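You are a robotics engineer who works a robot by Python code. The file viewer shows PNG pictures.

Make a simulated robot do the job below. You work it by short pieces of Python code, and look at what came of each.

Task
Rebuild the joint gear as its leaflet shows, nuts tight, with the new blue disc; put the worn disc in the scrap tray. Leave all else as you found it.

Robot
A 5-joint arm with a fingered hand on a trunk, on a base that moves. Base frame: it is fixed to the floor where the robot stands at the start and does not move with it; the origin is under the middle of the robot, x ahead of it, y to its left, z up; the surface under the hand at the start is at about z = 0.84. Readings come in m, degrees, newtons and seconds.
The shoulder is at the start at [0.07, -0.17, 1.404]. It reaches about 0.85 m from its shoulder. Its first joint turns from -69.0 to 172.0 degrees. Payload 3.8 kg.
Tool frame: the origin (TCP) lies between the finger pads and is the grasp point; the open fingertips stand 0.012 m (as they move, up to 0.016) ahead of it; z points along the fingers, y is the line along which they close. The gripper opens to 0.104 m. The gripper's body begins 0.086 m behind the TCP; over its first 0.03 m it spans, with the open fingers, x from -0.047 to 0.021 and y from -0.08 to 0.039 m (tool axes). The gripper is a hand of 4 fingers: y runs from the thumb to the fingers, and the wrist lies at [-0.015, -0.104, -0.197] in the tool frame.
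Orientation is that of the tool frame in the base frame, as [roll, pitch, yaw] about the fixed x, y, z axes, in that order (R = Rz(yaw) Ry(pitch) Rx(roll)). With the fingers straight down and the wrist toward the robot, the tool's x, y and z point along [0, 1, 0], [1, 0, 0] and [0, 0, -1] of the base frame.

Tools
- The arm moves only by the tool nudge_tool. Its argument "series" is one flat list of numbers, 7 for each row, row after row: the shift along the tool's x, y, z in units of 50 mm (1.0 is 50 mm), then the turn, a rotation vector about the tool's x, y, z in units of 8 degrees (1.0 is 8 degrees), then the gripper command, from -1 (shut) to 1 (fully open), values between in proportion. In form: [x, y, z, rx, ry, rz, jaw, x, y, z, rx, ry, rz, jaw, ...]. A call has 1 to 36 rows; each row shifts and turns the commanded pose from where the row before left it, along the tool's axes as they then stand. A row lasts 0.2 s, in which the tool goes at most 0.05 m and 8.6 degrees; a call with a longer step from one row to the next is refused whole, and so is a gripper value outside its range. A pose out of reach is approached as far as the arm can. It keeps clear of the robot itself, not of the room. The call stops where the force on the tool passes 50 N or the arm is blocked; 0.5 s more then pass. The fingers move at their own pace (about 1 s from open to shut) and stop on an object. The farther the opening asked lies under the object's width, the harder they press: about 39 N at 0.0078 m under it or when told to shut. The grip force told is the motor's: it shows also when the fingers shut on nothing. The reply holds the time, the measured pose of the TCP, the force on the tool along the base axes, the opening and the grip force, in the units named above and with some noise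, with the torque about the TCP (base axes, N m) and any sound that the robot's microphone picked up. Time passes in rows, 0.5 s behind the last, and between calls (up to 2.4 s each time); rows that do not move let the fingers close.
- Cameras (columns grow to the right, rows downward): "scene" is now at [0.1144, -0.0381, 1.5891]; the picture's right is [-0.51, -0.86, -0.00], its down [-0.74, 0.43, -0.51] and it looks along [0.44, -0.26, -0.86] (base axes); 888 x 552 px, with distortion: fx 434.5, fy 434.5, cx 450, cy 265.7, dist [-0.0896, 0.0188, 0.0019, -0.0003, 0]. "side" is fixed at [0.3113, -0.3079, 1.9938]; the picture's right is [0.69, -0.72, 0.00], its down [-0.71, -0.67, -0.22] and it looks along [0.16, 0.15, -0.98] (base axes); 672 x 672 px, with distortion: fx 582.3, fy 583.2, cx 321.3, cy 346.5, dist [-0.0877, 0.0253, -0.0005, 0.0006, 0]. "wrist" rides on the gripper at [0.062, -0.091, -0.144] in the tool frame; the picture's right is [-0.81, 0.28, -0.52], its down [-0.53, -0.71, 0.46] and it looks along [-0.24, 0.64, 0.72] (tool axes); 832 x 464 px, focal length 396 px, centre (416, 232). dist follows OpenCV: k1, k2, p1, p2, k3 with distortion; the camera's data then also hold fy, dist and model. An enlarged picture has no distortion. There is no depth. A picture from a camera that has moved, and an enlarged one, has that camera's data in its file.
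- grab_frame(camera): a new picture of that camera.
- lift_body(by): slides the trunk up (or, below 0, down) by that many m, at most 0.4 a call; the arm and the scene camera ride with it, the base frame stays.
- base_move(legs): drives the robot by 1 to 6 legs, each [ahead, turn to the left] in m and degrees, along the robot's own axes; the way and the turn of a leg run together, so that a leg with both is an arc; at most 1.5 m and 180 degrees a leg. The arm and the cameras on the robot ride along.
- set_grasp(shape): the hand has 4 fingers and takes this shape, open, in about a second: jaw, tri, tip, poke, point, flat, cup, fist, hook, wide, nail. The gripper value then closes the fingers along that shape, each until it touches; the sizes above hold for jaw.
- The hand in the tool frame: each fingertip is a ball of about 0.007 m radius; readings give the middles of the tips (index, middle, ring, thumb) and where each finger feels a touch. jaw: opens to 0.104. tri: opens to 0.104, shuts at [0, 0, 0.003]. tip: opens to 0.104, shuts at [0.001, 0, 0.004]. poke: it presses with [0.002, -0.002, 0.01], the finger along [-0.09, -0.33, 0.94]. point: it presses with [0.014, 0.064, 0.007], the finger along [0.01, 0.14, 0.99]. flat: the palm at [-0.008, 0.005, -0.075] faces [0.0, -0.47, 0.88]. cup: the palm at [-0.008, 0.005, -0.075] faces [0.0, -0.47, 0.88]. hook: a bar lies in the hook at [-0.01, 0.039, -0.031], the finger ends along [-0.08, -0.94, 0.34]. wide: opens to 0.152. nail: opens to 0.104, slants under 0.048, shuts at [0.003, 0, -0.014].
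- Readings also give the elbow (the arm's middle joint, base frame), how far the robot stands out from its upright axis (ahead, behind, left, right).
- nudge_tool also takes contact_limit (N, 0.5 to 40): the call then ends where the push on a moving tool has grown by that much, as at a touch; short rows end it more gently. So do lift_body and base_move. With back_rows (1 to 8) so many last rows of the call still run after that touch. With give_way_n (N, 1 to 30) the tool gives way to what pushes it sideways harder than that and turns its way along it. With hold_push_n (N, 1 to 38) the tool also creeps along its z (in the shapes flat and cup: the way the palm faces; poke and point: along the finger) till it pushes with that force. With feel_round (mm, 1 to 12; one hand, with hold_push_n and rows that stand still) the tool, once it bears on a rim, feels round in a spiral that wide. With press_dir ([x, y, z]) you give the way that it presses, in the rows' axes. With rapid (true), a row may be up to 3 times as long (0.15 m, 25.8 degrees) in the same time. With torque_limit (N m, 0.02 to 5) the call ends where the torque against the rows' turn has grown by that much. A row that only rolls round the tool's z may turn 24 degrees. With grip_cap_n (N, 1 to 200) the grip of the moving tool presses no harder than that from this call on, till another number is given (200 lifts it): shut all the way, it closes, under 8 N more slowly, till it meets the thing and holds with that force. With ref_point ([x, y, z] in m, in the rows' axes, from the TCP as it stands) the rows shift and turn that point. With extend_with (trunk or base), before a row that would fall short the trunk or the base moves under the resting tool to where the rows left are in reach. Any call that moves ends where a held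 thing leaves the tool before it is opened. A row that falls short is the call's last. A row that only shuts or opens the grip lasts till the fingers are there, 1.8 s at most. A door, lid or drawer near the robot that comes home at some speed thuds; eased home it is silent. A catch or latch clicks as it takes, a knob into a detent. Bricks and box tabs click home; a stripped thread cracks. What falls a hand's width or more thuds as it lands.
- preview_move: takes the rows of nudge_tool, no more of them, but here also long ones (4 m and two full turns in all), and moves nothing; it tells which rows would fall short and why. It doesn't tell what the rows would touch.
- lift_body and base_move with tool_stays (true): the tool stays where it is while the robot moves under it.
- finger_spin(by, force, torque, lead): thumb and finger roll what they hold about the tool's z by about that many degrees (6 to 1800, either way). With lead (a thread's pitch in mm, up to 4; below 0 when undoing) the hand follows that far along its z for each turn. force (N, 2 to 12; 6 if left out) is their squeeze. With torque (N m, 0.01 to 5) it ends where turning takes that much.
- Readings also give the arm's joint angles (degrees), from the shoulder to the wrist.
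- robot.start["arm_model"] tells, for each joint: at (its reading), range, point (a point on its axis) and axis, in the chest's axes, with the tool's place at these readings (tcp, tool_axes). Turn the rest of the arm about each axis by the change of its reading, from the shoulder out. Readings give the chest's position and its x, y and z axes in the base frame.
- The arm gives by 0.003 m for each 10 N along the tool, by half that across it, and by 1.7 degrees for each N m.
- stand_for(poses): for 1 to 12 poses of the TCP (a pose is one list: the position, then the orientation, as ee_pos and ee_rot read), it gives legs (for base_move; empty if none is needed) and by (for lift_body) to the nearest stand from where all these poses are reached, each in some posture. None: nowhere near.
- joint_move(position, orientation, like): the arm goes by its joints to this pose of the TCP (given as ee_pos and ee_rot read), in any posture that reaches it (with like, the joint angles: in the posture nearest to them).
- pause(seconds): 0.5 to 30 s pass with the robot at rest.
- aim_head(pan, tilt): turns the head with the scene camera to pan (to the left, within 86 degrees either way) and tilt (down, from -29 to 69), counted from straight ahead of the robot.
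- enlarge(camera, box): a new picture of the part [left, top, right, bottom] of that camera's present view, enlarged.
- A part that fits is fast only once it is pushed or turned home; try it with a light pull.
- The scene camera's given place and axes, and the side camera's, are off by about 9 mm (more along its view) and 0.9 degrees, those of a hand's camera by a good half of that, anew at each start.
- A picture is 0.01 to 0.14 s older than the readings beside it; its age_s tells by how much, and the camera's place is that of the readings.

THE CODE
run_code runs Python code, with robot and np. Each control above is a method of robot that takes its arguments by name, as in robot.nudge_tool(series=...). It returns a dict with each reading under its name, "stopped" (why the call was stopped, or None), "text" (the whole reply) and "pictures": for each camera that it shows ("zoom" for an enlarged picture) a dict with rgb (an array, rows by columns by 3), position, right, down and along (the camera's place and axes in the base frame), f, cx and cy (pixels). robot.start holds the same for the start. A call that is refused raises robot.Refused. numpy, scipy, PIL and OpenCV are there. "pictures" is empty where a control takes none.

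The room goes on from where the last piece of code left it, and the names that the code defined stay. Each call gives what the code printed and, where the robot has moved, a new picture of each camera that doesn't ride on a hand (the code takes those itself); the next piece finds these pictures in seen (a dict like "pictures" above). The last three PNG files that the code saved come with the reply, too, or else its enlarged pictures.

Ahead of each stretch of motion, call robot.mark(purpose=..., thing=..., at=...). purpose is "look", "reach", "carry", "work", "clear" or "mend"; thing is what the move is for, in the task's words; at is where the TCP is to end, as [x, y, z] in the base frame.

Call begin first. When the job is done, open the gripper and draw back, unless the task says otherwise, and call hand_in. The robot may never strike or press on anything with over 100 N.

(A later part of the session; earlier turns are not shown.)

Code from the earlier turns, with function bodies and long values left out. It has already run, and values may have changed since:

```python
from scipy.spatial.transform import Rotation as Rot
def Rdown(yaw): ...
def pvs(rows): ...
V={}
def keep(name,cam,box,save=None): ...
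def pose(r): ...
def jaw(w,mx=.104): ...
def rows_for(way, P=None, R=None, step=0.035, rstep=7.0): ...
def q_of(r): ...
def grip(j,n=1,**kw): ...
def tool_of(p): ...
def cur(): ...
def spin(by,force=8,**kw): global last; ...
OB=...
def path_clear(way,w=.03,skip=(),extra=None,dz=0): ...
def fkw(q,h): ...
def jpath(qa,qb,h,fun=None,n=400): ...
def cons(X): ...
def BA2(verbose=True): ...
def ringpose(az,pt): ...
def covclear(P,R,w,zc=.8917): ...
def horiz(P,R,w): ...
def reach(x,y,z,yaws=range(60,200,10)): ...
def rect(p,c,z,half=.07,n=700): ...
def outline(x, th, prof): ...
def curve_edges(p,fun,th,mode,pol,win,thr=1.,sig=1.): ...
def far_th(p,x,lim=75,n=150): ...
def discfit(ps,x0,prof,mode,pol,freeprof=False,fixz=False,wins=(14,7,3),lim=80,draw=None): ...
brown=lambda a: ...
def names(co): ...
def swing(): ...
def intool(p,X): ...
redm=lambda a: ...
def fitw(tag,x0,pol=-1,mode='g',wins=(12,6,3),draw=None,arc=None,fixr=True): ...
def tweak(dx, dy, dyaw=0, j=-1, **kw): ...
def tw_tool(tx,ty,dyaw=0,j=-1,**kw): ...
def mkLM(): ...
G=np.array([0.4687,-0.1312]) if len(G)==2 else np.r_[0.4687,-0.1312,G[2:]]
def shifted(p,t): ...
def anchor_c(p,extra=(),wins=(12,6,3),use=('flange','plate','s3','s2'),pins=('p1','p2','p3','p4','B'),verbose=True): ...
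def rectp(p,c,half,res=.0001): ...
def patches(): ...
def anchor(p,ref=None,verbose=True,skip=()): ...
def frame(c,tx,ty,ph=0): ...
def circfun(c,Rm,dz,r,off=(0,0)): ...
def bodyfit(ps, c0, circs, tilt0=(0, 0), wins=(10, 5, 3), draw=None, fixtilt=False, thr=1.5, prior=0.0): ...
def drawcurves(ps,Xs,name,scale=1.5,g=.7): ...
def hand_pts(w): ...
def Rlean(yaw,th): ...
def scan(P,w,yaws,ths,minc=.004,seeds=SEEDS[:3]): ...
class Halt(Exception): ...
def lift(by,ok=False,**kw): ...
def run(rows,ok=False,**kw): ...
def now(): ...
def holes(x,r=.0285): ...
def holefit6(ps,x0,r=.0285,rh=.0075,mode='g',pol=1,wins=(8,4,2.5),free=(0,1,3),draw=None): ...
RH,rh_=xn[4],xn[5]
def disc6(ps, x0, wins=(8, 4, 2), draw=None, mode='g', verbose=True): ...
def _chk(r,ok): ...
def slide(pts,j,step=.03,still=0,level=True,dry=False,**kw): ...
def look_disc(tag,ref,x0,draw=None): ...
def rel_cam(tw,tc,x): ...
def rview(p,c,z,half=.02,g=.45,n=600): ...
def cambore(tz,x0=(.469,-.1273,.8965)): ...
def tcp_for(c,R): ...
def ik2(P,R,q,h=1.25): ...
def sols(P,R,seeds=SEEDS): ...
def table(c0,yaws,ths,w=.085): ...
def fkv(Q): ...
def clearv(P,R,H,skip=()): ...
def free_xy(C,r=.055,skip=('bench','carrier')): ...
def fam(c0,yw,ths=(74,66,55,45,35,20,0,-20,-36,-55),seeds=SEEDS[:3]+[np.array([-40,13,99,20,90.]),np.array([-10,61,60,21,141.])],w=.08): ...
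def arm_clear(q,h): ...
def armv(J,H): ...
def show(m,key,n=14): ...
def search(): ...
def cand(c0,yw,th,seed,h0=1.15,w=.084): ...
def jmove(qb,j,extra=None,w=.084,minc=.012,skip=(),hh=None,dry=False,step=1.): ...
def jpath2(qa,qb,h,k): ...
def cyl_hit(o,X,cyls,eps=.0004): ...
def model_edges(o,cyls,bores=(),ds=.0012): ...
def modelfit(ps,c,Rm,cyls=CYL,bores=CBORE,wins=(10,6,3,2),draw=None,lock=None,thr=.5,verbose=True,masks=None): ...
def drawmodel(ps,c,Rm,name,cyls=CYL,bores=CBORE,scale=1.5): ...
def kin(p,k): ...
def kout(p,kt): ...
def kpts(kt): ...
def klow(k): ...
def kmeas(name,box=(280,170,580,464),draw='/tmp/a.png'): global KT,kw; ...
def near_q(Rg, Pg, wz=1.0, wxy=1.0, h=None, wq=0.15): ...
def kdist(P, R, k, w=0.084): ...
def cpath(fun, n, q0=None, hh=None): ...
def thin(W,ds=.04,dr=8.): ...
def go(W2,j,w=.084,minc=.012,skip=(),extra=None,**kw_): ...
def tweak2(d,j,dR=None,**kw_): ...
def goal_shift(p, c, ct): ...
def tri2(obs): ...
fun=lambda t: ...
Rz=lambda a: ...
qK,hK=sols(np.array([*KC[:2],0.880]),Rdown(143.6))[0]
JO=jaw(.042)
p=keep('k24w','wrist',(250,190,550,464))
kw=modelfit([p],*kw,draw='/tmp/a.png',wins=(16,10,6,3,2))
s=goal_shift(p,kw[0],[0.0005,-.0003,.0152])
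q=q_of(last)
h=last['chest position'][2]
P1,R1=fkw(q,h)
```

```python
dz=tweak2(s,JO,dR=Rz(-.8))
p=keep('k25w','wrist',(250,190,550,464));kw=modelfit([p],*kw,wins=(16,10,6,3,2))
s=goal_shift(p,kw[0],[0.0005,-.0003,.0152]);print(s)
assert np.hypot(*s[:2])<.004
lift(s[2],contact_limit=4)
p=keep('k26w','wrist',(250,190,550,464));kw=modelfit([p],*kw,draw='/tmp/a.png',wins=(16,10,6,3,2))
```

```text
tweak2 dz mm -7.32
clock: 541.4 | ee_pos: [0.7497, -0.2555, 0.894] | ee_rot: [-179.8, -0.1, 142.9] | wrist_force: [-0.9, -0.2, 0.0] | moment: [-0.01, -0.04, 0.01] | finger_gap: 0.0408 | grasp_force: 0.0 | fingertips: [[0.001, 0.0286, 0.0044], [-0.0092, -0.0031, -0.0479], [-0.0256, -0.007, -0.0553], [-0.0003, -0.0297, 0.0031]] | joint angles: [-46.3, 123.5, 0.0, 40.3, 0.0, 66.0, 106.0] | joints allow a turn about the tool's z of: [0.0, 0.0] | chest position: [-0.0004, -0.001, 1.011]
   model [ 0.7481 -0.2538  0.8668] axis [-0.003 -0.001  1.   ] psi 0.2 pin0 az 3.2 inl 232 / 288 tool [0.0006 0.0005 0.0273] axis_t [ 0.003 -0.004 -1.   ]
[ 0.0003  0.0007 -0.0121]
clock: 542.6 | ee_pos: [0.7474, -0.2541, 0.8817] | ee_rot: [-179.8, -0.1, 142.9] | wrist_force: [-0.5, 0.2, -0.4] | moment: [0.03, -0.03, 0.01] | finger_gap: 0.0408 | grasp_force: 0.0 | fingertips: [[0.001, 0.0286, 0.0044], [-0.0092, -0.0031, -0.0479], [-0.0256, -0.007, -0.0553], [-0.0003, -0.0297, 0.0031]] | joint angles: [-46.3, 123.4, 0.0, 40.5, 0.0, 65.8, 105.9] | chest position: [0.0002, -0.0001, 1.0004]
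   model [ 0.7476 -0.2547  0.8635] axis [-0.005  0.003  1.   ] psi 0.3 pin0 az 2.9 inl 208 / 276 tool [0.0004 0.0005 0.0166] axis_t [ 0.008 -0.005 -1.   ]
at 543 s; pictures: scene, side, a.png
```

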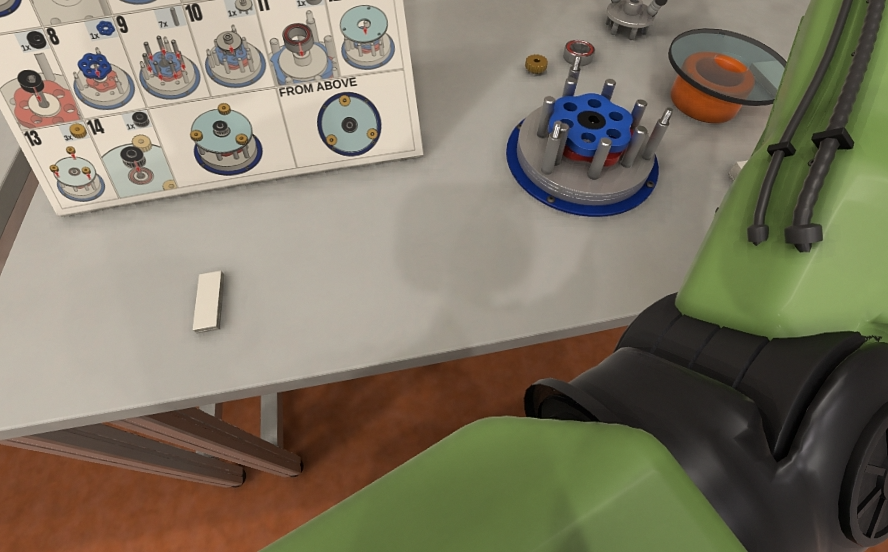

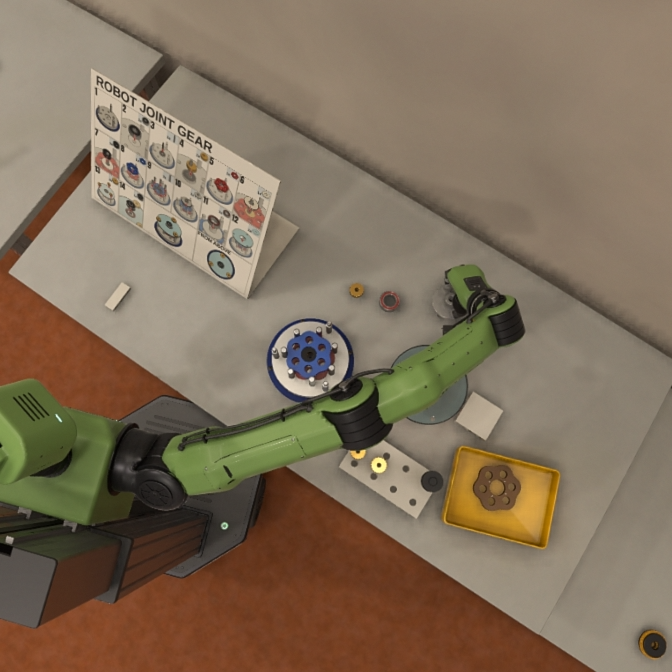

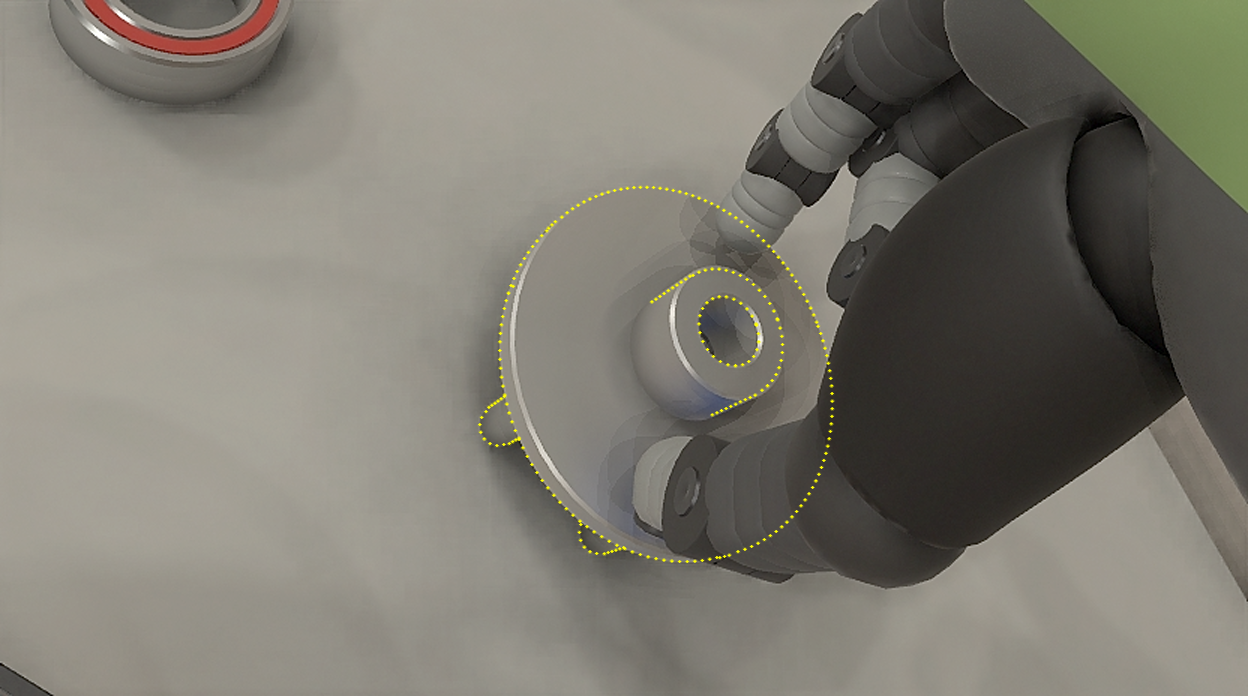

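```python
JH=jaw(.012)
grip(JH,2,grip_cap_n=8)
KT=kin(p,kw)
BOXK=(250,190,550,464)
p=kmeas('k27w',BOXK,None)
robot.mark(purpose='carry',thing='carrier',at=[G[0],G[1],0.9155])
lift(0.012)
p=kmeas('k28w',BOXK)
```

```text
clock: 544.1 | ee_pos: [0.7475, -0.2543, 0.8812] | ee_rot: [-179.8, -0.1, 142.9] | wrist_force: [-0.2, -0.4, 0.2] | mean force: [-0.07, 0.16, -0.13] | moment: [0.03, -0.03, 0.0] | finger_gap: 0.0222 | grasp_force: 8.1 | fingertips: [[0.0006, 0.0179, 0.0033], [-0.0096, -0.0027, -0.0544], [-0.0251, -0.0075, -0.0623], [-0.0001, -0.0169, 0.0032]] | touch: [[0.0012, 0.0128, 0.0037], -, -, [0.0002, -0.0114, 0.0032]] | joint angles: [-46.3, 123.4, 0.0, 40.5, 0.0, 65.7, 105.9] | joints allow a turn about the tool's z of: [0.0, 0.0] | chest position: [0.0004, -0.0001, 1.0004]
   model [ 0.7467 -0.2529  0.8649] axis [-0.005  0.001  1.   ] psi 0.3 pin0 az 5.4 inl 226 / 279 tool [0.0007 0.0016 0.0149] axis_t [ 0.008 -0.004 -1.   ]
   lowest 0.8398 ang in tool 179.5 touch [[0.0012, 0.0128, 0.0037], None, None, [0.0002, -0.0114, 0.0032]]
clock: 545.0 | ee_pos: [0.7498, -0.2561, 0.8929] | ee_rot: [-179.8, -0.1, 142.9] | wrist_force: [0.1, 0.5, -2.2] | moment: [0.01, 0.0, 0.0] | finger_gap: 0.0219 | grasp_force: 8.4 | fingertips: [[0.0006, 0.0179, 0.0033], [-0.0093, -0.002, -0.0592], [-0.0247, -0.0036, -0.0655], [0.0008, -0.0168, 0.0033]] | touch: [[0.0017, 0.0121, 0.004], -, -, [0.0013, -0.0103, 0.0027]] | joint angles: [-46.2, 123.6, 0.0, 40.0, 0.0, 66.3, 106.1] | chest position: [-0.0005, -0.0007, 1.0069]
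   model [ 0.7489 -0.2539  0.8772] axis [0.001 0.013 1.   ] psi 0.8 pin0 az 4.3 inl 234 / 283 tool [0.0008 0.0014 0.0149] axis_t [ 0.008  0.009 -1.   ]
   lowest 0.8518 ang in tool 179.5 touch [[0.0017, 0.0121, 0.004], None, None, [0.0013, -0.0103, 0.0027]]
at 545 s; pictures: scene, side, a.png
```

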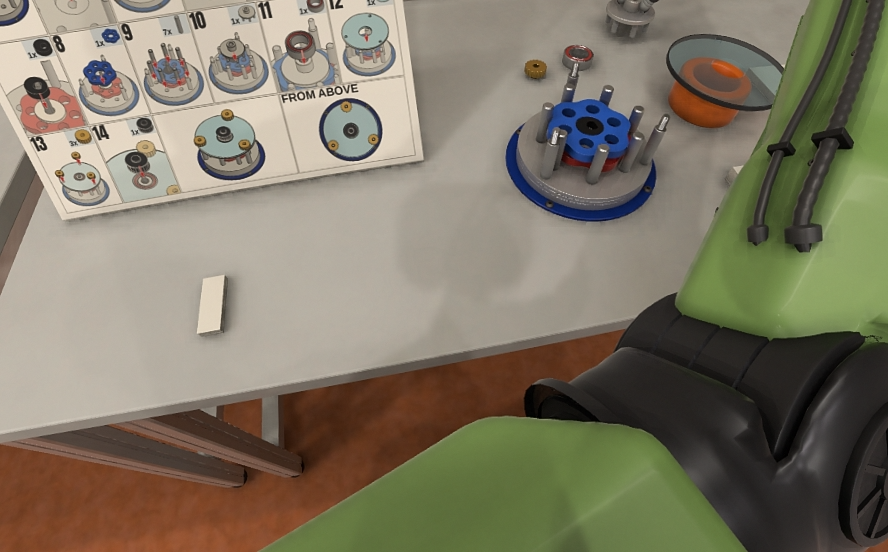

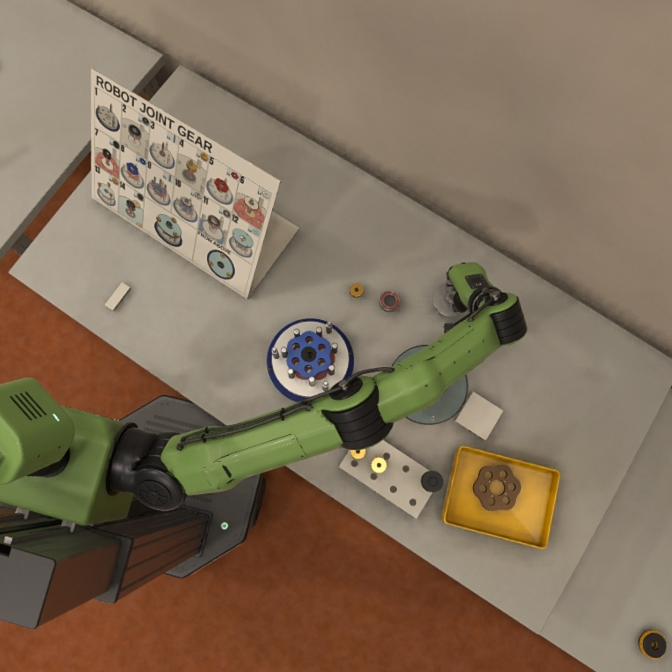

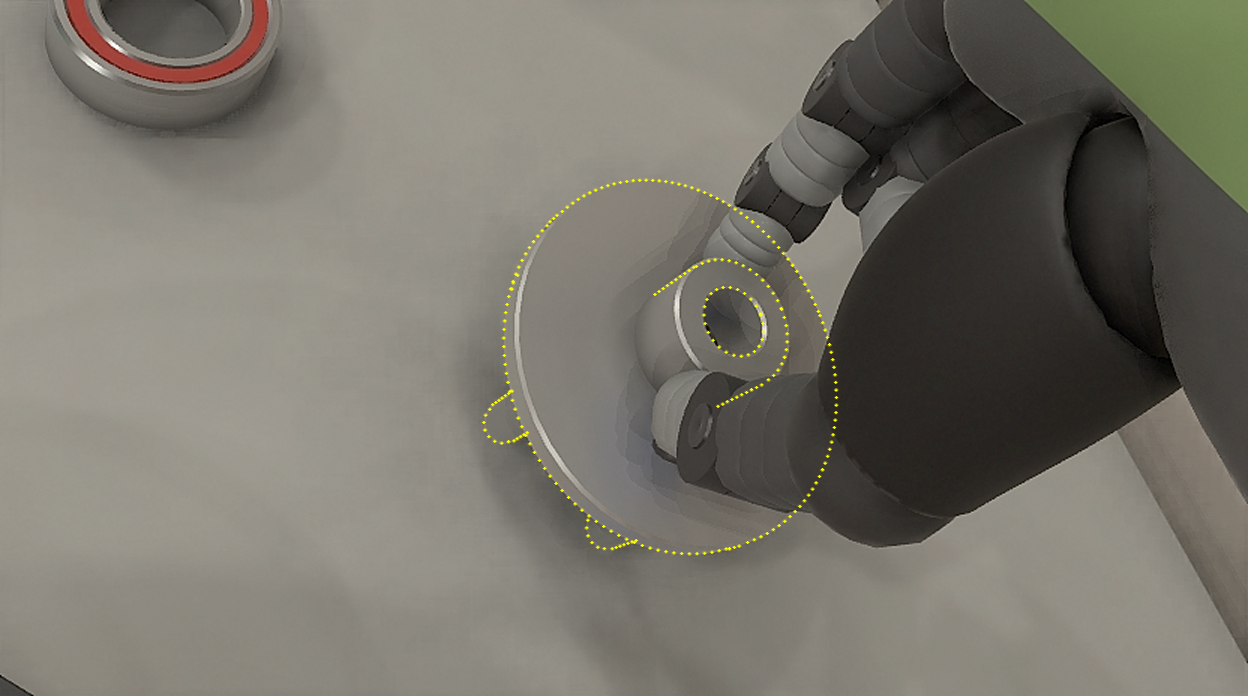

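```python
OB.pop('carrier',None)
def phase_t(kt): return np.degrees(np.arctan2(kt[1][1,0],kt[1][0,0]))
yawG=142.9+(41.7-60)-4.3;print(yawG)
RG=Rdown(yawG);PG=np.array([0.4687,-0.1311,0.899])-RG@KT[0];qG,hG,e=ik2(PG,RG,[-53,90,126,-35,88],1.33);print(PG,qG,hG,e)
W=jmove(qG,JH,extra=kpts(KT),w=.022,hh=hG+.065,dry=True);print(np.array([x[0] for x in W]).round(3))
```

```text
120.30000000000001
[ 0.4679 -0.1325  0.9139] [-53.0002  89.5471 126.4029 -36.2278  89.3375] 1.3318679383285243 1.196887404255827e-13
   path 13 {'gear': 0.021, 'studA': 0.008, 'studB': 0.037, 'studC': 0.037} arm (0.191, 'studC') zmin 0.975 end [ 0.4679 -0.1325  0.9789]
[[ 0.748 -0.254  1.284]
 [ 0.746 -0.254  1.245]
 [ 0.741 -0.252  1.208]
 [ 0.732 -0.248  1.172]
 [ 0.719 -0.243  1.137]
 [ 0.702 -0.236  1.103]
 [ 0.682 -0.227  1.072]
 [ 0.659 -0.216  1.045]
 [ 0.632 -0.204  1.021]
 [ 0.602 -0.19   1.001]
 [ 0.571 -0.176  0.987]
 [ 0.537 -0.161  0.978]
 [ 0.502 -0.146  0.975]
 [ 0.468 -0.133  0.979]]
at 545 s; pictures: none, as the robot has not moved
```

```python
lift(0.10)
p=kmeas('k29w',BOXK,None);assert abs(KT[0][2]-.0149)<.0012 and abs(KT[0][0]-.0008)<.001
lift(hG+.072-last['chest position'][2])
p=kmeas('k30w',BOXK,None);assert abs(KT[0][2]-.0149)<.0015 and abs(KT[0][0]-.0008)<.001
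jmove(qG,JH,extra=kpts(KT),w=.022)
p=kmeas('k31w',BOXK,None)
lift(-(now()[0][2]-0.9435))
p=kmeas('k32w',BOXK)
pA=keep('k32wA','wrist',(230,150,630,430),'/tmp/b.png')
pc=keep('k32c','scene',(500,170,610,280),'/tmp/c.png')
```

```text
clock: 546.8 | ee_pos: [0.7481, -0.2554, 0.9918] | ee_rot: [-179.8, -0.2, 142.9] | wrist_force: [-0.6, -0.5, -0.5] | moment: [0.02, -0.01, 0.0] | finger_gap: 0.0219 | grasp_force: 8.3 | fingertips: [[0.0006, 0.0179, 0.0033], [-0.0093, -0.002, -0.0592], [-0.0247, -0.0036, -0.0655], [0.0008, -0.0168, 0.0033]] | touch: [[0.0017, 0.014, 0.0035], -, -, [0.0008, -0.0106, 0.003]] | joint angles: [-46.2, 123.5, 0.0, 40.0, 0.0, 66.4, 106.0] | chest position: [-0.0003, -0.0002, 1.1079]
   model [ 0.749  -0.2536  0.9757] axis [0.003 0.008 1.   ] psi 0.5 pin0 az 3.6 inl 248 / 280 tool [0.0009 0.0014 0.015 ] axis_t [ 0.007  0.006 -1.   ]
   lowest 0.9504 ang in tool 179.6 touch [[0.0017, 0.014, 0.0035], None, None, [0.0008, -0.0106, 0.003]]
clock: 550.9 | ee_pos: [0.7498, -0.2545, 1.2887] | ee_rot: [-179.8, -0.1, 142.9] | wrist_force: [0.0, -0.4, -0.6] | moment: [-0.01, 0.03, 0.0] | finger_gap: 0.0213 | grasp_force: 8.1 | fingertips: [[0.0006, 0.0179, 0.0033], [-0.0093, -0.002, -0.0592], [-0.0247, -0.0036, -0.0655], [0.0008, -0.0168, 0.0033]] | touch: [[0.0019, 0.0132, 0.0038], -, -, [0.001, -0.0109, 0.0034]] | joint angles: [-46.2, 123.7, 0.0, 39.9, 0.0, 66.4, 106.1] | chest position: [0.0003, -0.0004, 1.4023]
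   model [ 0.7484 -0.2546  1.2723] axis [-0.002 -0.005  1.   ] psi 0.3 pin0 az 3.4 inl 222 / 279 tool [0.001  0.0014 0.0153] axis_t [ 0.    -0.009 -1.   ]
   lowest 1.2471 ang in tool 180.0 touch [[0.0019, 0.0132, 0.0038], None, None, [0.001, -0.0109, 0.0034]]
   path 13 {'gear': 0.025, 'studA': 0.013, 'studB': 0.039, 'studC': 0.039} arm (0.196, 'studC') zmin 0.981 end [ 0.4679 -0.1325  0.9843]
Traceback (most recent call last):
  File "code210", line 5, in <module>
    jmove(qG,JH,extra=kpts(KT),w=.022)
    ~~~~~^^^^^^^^^^^^^^^^^^^^^^^^^^^^^
  File "code174", line 8, in jmove
    rows=rows_for([(x[0],x[1],j,.049) for x in W[1:]],W[0][0],W[0][1],rstep=8.5);pv=pvs(rows);assert pv=='None',pv
                                                                                                     ^^^^^^^^^^
AssertionError: row 9, 11, 12, 13 (row 9: the arm can't take that pose from this posture; short by 0.01 m and 0.0 degrees; no clear posture reaches the last pose from here; with extend_with the robot looks for a place from which the rows are in r
at 551 s; pictures: scene, side, 736_zoom.png, 738_zoom.png
```

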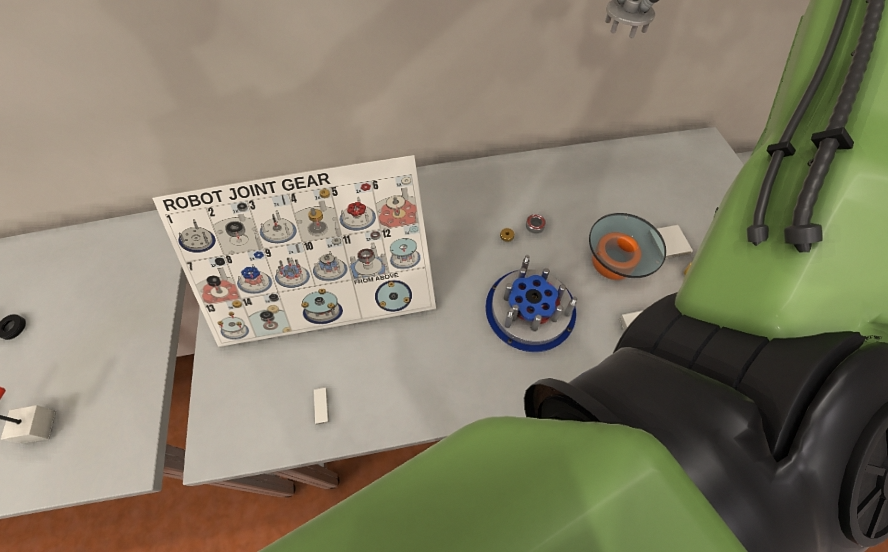

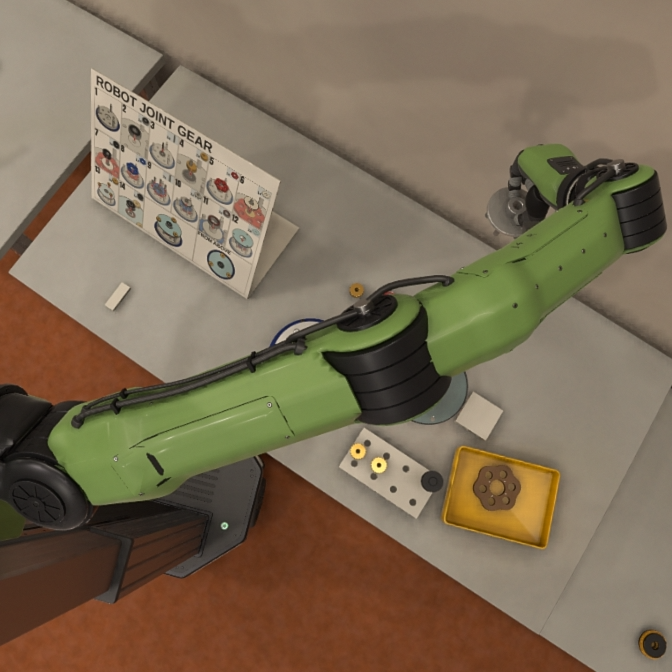

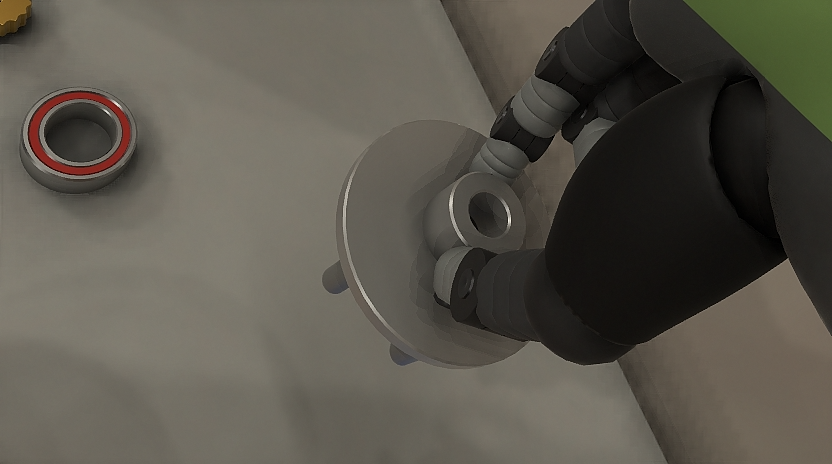

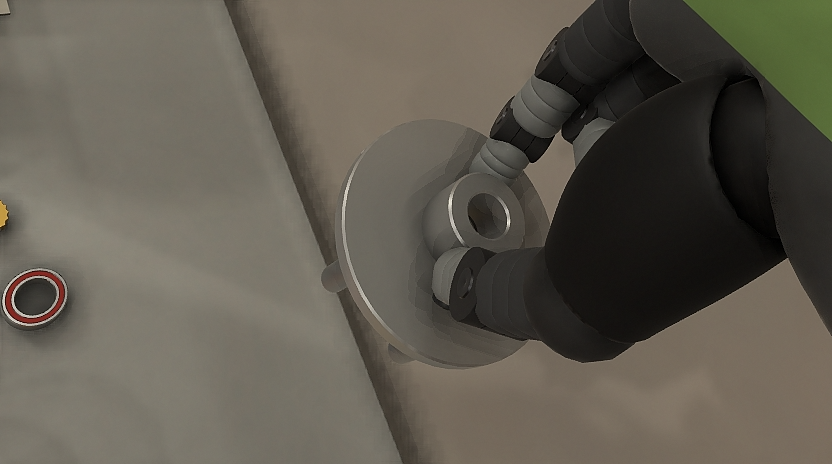

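```python
h0=last['chest position'][2];W=jpath(q_of(last),qG,h0);print(W[0][0],last['ee_pos'],cur()[0],np.degrees(Rot.from_matrix(pose(last)[1]@W[0][1].T).as_rotvec()))
for dz in (-.015,-.01,-.006,-.003,0,.003,.006,.01,.015):
    rows=rows_for([(x[0]+[0,0,dz*min(1,(i+1)/4)],x[1],JH,.049) for i,x in enumerate(W[1:])],W[0][0],W[0][1],rstep=8.5);print(dz,len(rows),pvs(rows)[:130])
```

```text
[ 0.7485 -0.2537  1.2899] [0.7498, -0.2545, 1.2887] [ 0.7485 -0.2564  1.2876] [ 0.0514  0.0871 -0.0466]
-0.015 13 row 3, 11, 12, 13 (row 3: the arm can't take that pose from this posture; short by 0.021 m and 1.0 degrees; no clear posture reach
-0.01 13 row 4, 6, 7, 8, 9, 10, 11, 12, 13 (row 4: the arm can't take that pose from this posture; short by 0.04 m and 1.0 degrees; no clea
-0.006 13 row 4 (row 4: the arm can't take that pose from this posture; short by 0.01 m and 0.0 degrees; no clear posture reaches the last p
-0.003 13 row 5, 10, 11, 12, 13 (row 5: the arm can't take that pose from this posture; short by 0.01 m and 0.0 degrees; no clear posture re
0 13 row 9, 11, 12, 13 (row 9: the arm can't take that pose from this posture; short by 0.01 m and 0.0 degrees; no clear posture reache
0.003 13 None
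0.006 13 row 9, 10, 11, 12, 13 (row 9: the arm can't take that pose from this posture; short by 0.029 m and 2.0 degrees; no clear posture r
0.01 13 row 5, 6, 7, 8, 9, 10, 11, 12, 13 (row 5: the arm can't take that pose from this posture; short by 0.038 m and 2.0 degrees; no cle
0.015 13 row 4, 5, 6, 7, 8, 9, 10, 11, 12, 13 (row 4: the arm can't take that pose from this posture; short by 0.034 m and 2.0 degrees; no
at 551 s; pictures: scene, side
```

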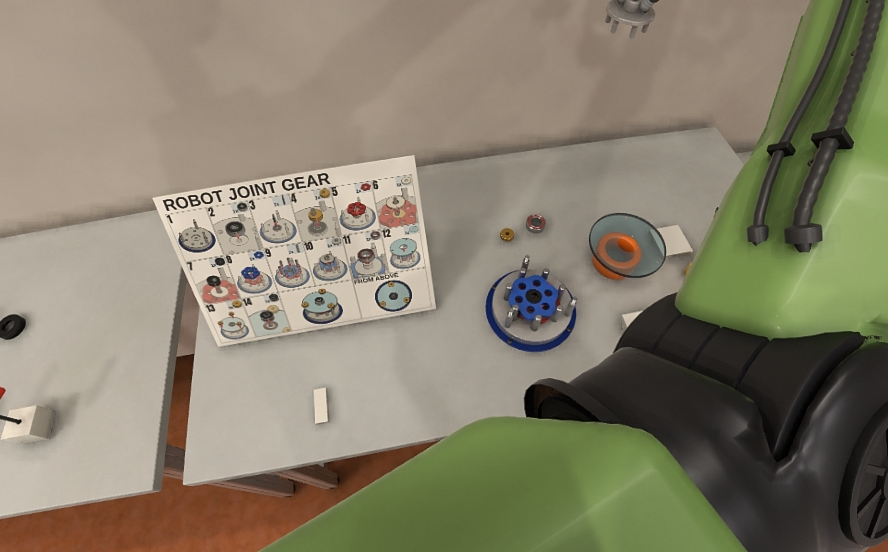

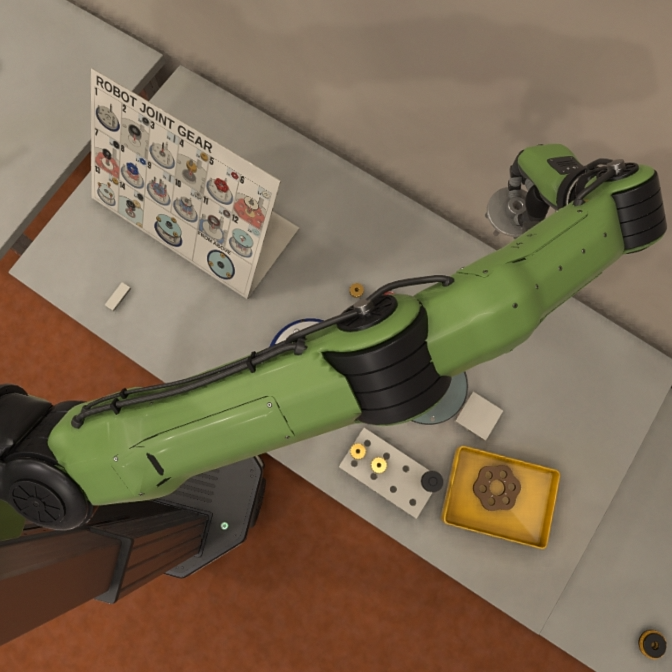

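```python
def go(W2,j,w=.084,minc=.012,skip=(),extra=None,**kw_):
    pc_=path_clear(W2,w,skip=skip,extra=extra);print('   path',len(W2)-1,pc_,'end',W2[-1][0].round(4));assert not pc_ or min(pc_.values())>minc
    js=j if hasattr(j,'__len__') else [j]*len(W2);n=len(W2)-1
    for dz in (0,.002,-.002,.003,-.003,.004,-.004,.001,-.001):
        rows=rows_for([(x[0]+[0,0,dz*min(1,(i+1)/max(1,n/3))],x[1],jj,.049) for i,(x,jj) in enumerate(zip(W2[1:],js[1:]))],W2[0][0],W2[0][1],rstep=8.5);pv=pvs(rows)
        if pv=='None': break
    assert pv=='None',pv
    if dz: print('   dz used',dz)
    return run(rows,**kw_)
yawG=121.2;RG=Rdown(yawG);PG=np.array([0.4687,-0.1311,0.899])-RG@KT[0];qG,hG,e=ik2(PG,RG,qG,1.33)
go(jpath(q_of(last),qG,h0),JH,w=.022,extra=kpts(KT),minc=.01)
p=kmeas('k31w',BOXK,None);print(kw[0][:2]-G[:2])
assert np.linalg.norm(kw[0][:2]-G[:2])<.006
lift(-(now()[0][2]-0.9435))
p=kmeas('k32w',BOXK)
pA=keep('k32wA','wrist',(230,150,630,430),'/tmp/b.png')
pc=keep('k32c','scene',(490,240,600,340),'/tmp/c.png')
```

```text
path 13 {'gear': 0.025, 'studA': 0.013, 'studB': 0.038, 'studC': 0.038} end [ 0.468  -0.1327  0.9832]
   dz used 0.002
clock: 553.9 | ee_pos: [0.4695, -0.1341, 0.9866] | ee_rot: [179.4, -0.3, 121.3] | wrist_force: [-0.1, 0.1, -1.5] | moment: [-0.01, -0.01, 0.02] | finger_gap: 0.0217 | grasp_force: 7.6 | fingertips: [[0.0006, 0.0179, 0.0033], [-0.0093, -0.002, -0.0592], [-0.0247, -0.0036, -0.0655], [0.0008, -0.0168, 0.0033]] | touch: [[0.0008, 0.0138, 0.0039], -, -, [0.0006, -0.0111, 0.0033]] | joint angles: [-52.6, 88.5, 0.0, 125.5, 0.0, -34.4, 87.7] | joints allow a turn about the tool's z of: [0.0, 0.0] | chest position: [-0.0015, -0.0014, 1.4061]
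   model [ 0.4688 -0.1319  0.9719] axis [-0.001 -0.012  1.   ] psi 0.7 pin0 az -16.8 inl 242 / 283 tool [0.0007 0.0013 0.0154] axis_t [-0.001  0.001 -1.   ]
   lowest 0.9465 ang in tool -179.9 touch [[0.0008, 0.0138, 0.0039], None, None, [0.0006, -0.0111, 0.0033]]
[ 0.0001 -0.0007]
clock: 555.0 | ee_pos: [0.4693, -0.131, 0.9439] | ee_rot: [179.6, -0.4, 121.3] | wrist_force: [0.1, 0.8, -1.3] | moment: [-0.03, 0.02, -0.04] | finger_gap: 0.0217 | grasp_force: 8.0 | fingertips: [[0.0006, 0.0179, 0.0033], [-0.0093, -0.002, -0.0592], [-0.0247, -0.0036, -0.0655], [0.0008, -0.0168, 0.0033]] | touch: [[0.0004, 0.0125, 0.0045], -, -, [-0.0002, -0.0111, 0.0028]] | joint angles: [-52.7, 89.1, 0.0, 125.7, 0.0, -34.6, 88.3] | chest position: [0.001, -0.0, 1.3618]
   model [ 0.4706 -0.1302  0.9266] axis [-0.001 -0.008  1.   ] psi 0.4 pin0 az -16.8 inl 214 / 250 tool [0.0007 0.0011 0.0152] axis_t [ 0.001  0.002 -1.   ]
   lowest 0.9014 ang in tool 179.9 touch [[0.0004, 0.0125, 0.0045], None, None, [-0.0002, -0.0111, 0.0028]]
at 555 s; pictures: scene, side, a.png, b.png, c.png
```

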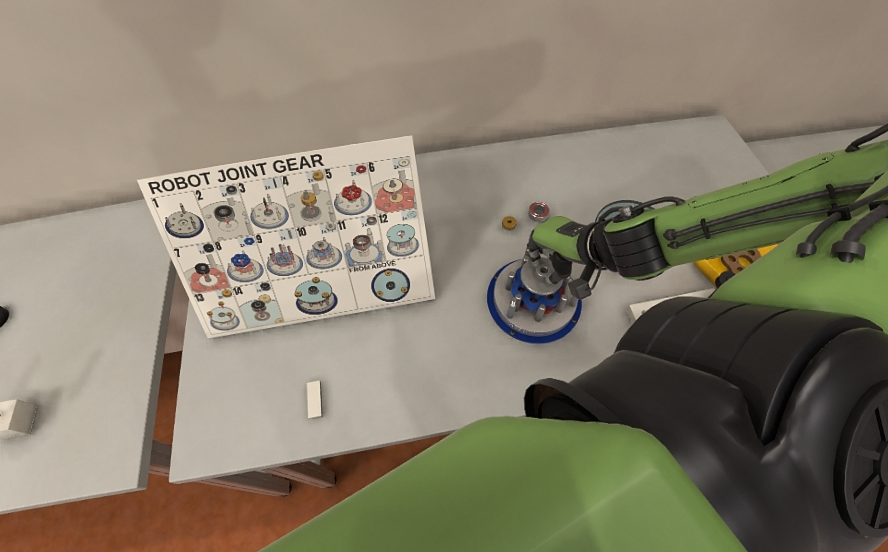

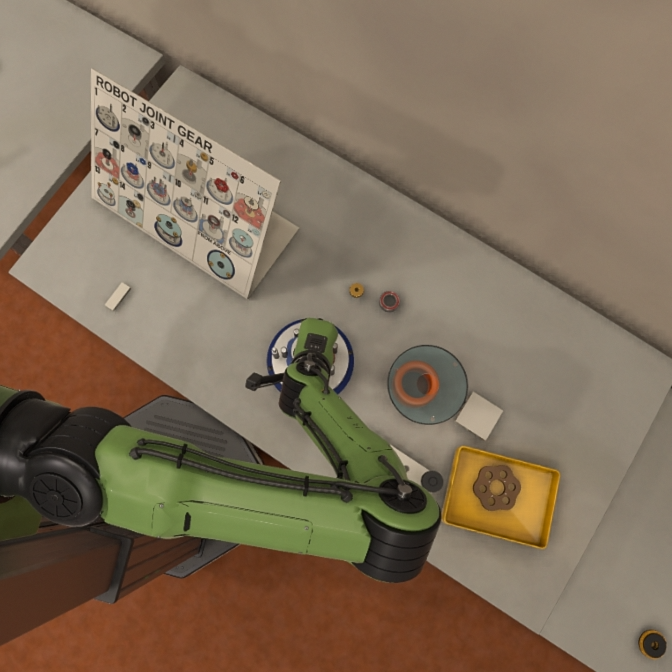

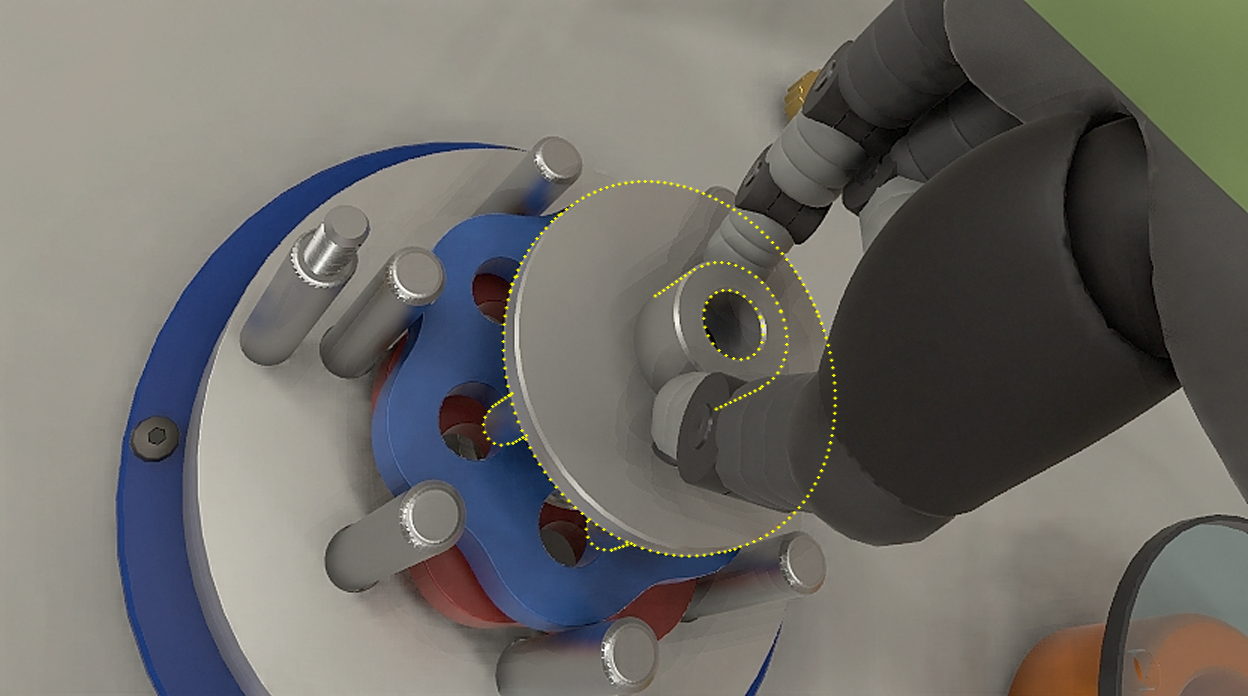

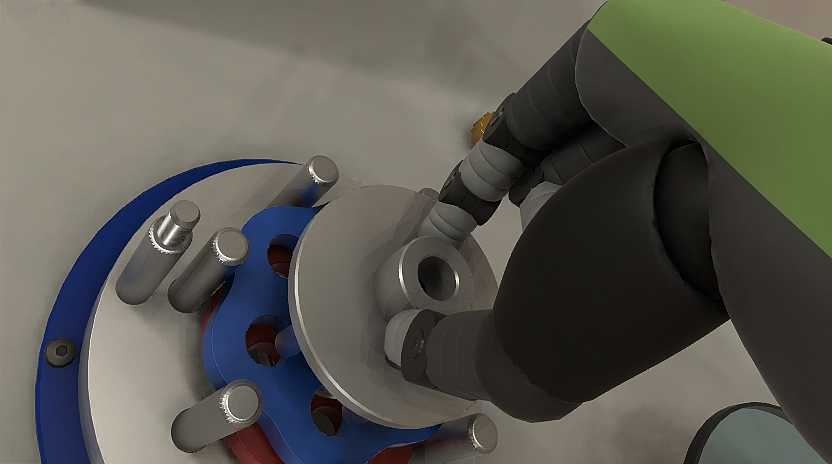

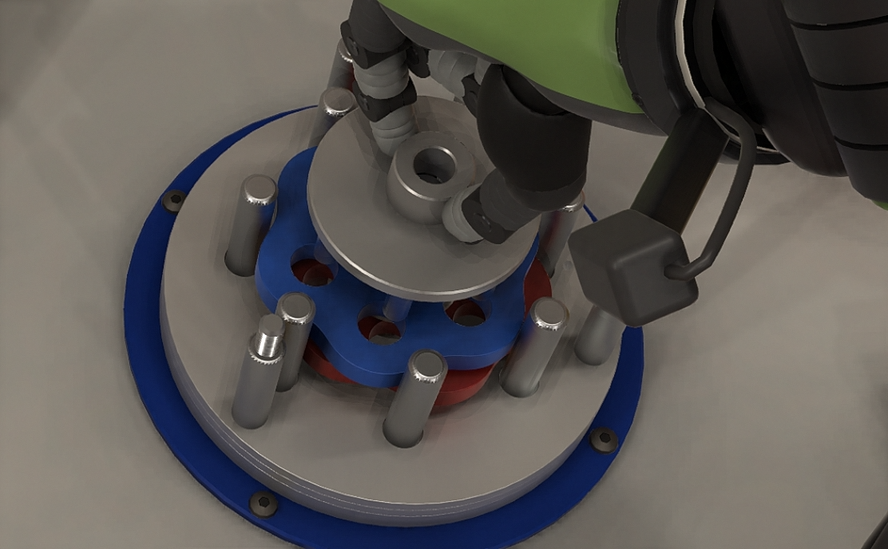

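```python
qa=anchor(pA);qb=anchor(pA,V['w1wA'])
for q_ in (qa,qb):
    k=modelfit([q_],*kout(q_,KT));
    k=modelfit([shifted(p,tool_of(q_)[0]-tool_of(p)[0])],*kout(q_,KT))
```

```text
   anchor t [-0.4  -0.79 -0.98] TCP [ 0.4695 -0.1323  0.9409] [('B', 0.89, 0.13), ('Bs', 0.9, 0.06), ('Bb', 0.97, 0.05), ('p1', 0.95, 0.19), ('p2', 0.78, 0.08), ('p3', 0.86, 0.06)]
   anchor t [-0.26 -0.77 -1.33] TCP [ 0.4697 -0.1323  0.9405] [('s3', 0.94, 0.31), ('Bb', 0.89, 0.06), ('p1', 0.92, 0.09), ('p2', 0.78, 0.14), ('p3', 0.81, 0.37)]
   model [ 0.4703 -0.131   0.9255] axis [-0.002 -0.007  1.   ] psi 0.4 pin0 az -16.8 inl 214 / 252 tool [0.0007 0.0012 0.0154] axis_t [ 0.002  0.001 -1.   ]
   model [ 0.4702 -0.131   0.9256] axis [-0.001 -0.008  1.   ] psi 0.4 pin0 az -16.8 inl 214 / 250 tool [0.0007 0.0011 0.0152] axis_t [ 0.001  0.002 -1.   ]
   model [ 0.4704 -0.131   0.9252] axis [-0.002 -0.007  1.   ] psi 0.4 pin0 az -16.8 inl 214 / 252 tool [0.0007 0.0012 0.0154] axis_t [ 0.002  0.001 -1.   ]
   model [ 0.4703 -0.131   0.9253] axis [-0.001 -0.008  1.   ] psi 0.4 pin0 az -16.8 inl 214 / 250 tool [0.0007 0.0011 0.0152] axis_t [ 0.001  0.002 -1.   ]
at 555 s; pictures: none, as the robot has not moved
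```

```python
qc=anchor_c(pc,use=('flange','plate','s3','s2'))
kc=modelfit([qc],*kout(qa,KT),draw='/tmp/a.png',lock=[0,0,1,0,0,0])
kj=modelfit([qc,qa],*kout(qa,KT))
for ps_ in ([qa],[qc]):
    xb=holefit6(ps_,[0.4686,-0.1277,0.896,41.7],r=RH,rh=rh_,pol=0,wins=(4,2.5),draw='/tmp/b.png')
pg=V['g24s'];xb=disc6([pg],[0.4686,-0.1277,0.896,41.7,0,0]);
xr=holefit6([pg],[0.4688,-0.1344,0.885,41.8],r=RH,rh=rh_,pol=0,wins=(4,2.5),draw='/tmp/c.png')
xb=holefit6([pg],[0.4686,-0.1277,0.896,41.7],r=RH,rh=rh_,pol=0,wins=(4,2.5))
```

```text
t mm [ 0.25 -0.49 -0.95] [(56, 73, 0.04), (15, 82, 0.39), (10, 30, 0.07), (19, 30, 0.01)]
   model [ 0.4707 -0.1314  0.9256] axis [-0.007 -0.009  1.   ] psi 0.7 pin0 az -16.3 inl 218 / 253 
   model [ 0.4699 -0.1311  0.9263] axis [ 0.009 -0.015  1.   ] psi 1.0 pin0 az -16.5 inl 390 / 506 
   holes [ 0.4686 -0.1278  0.896  41.779   0.0284  0.0076] inl 55 / 112
   holes [ 0.469  -0.1285  0.896  41.7954  0.0284  0.0076] inl 53 / 119
   disc [ 0.4683 -0.1283  0.897 ] phase 41.69 tilt [-0.46 -0.08] inl 387 / 477 tool 
   holes [ 0.4686 -0.1343  0.885  41.8383  0.0284  0.0076] inl 77 / 88
   holes [ 0.4684 -0.1281  0.896  41.7185  0.0284  0.0076] inl 184 / 235
at 555 s; pictures: a.png, b.png, c.png
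```

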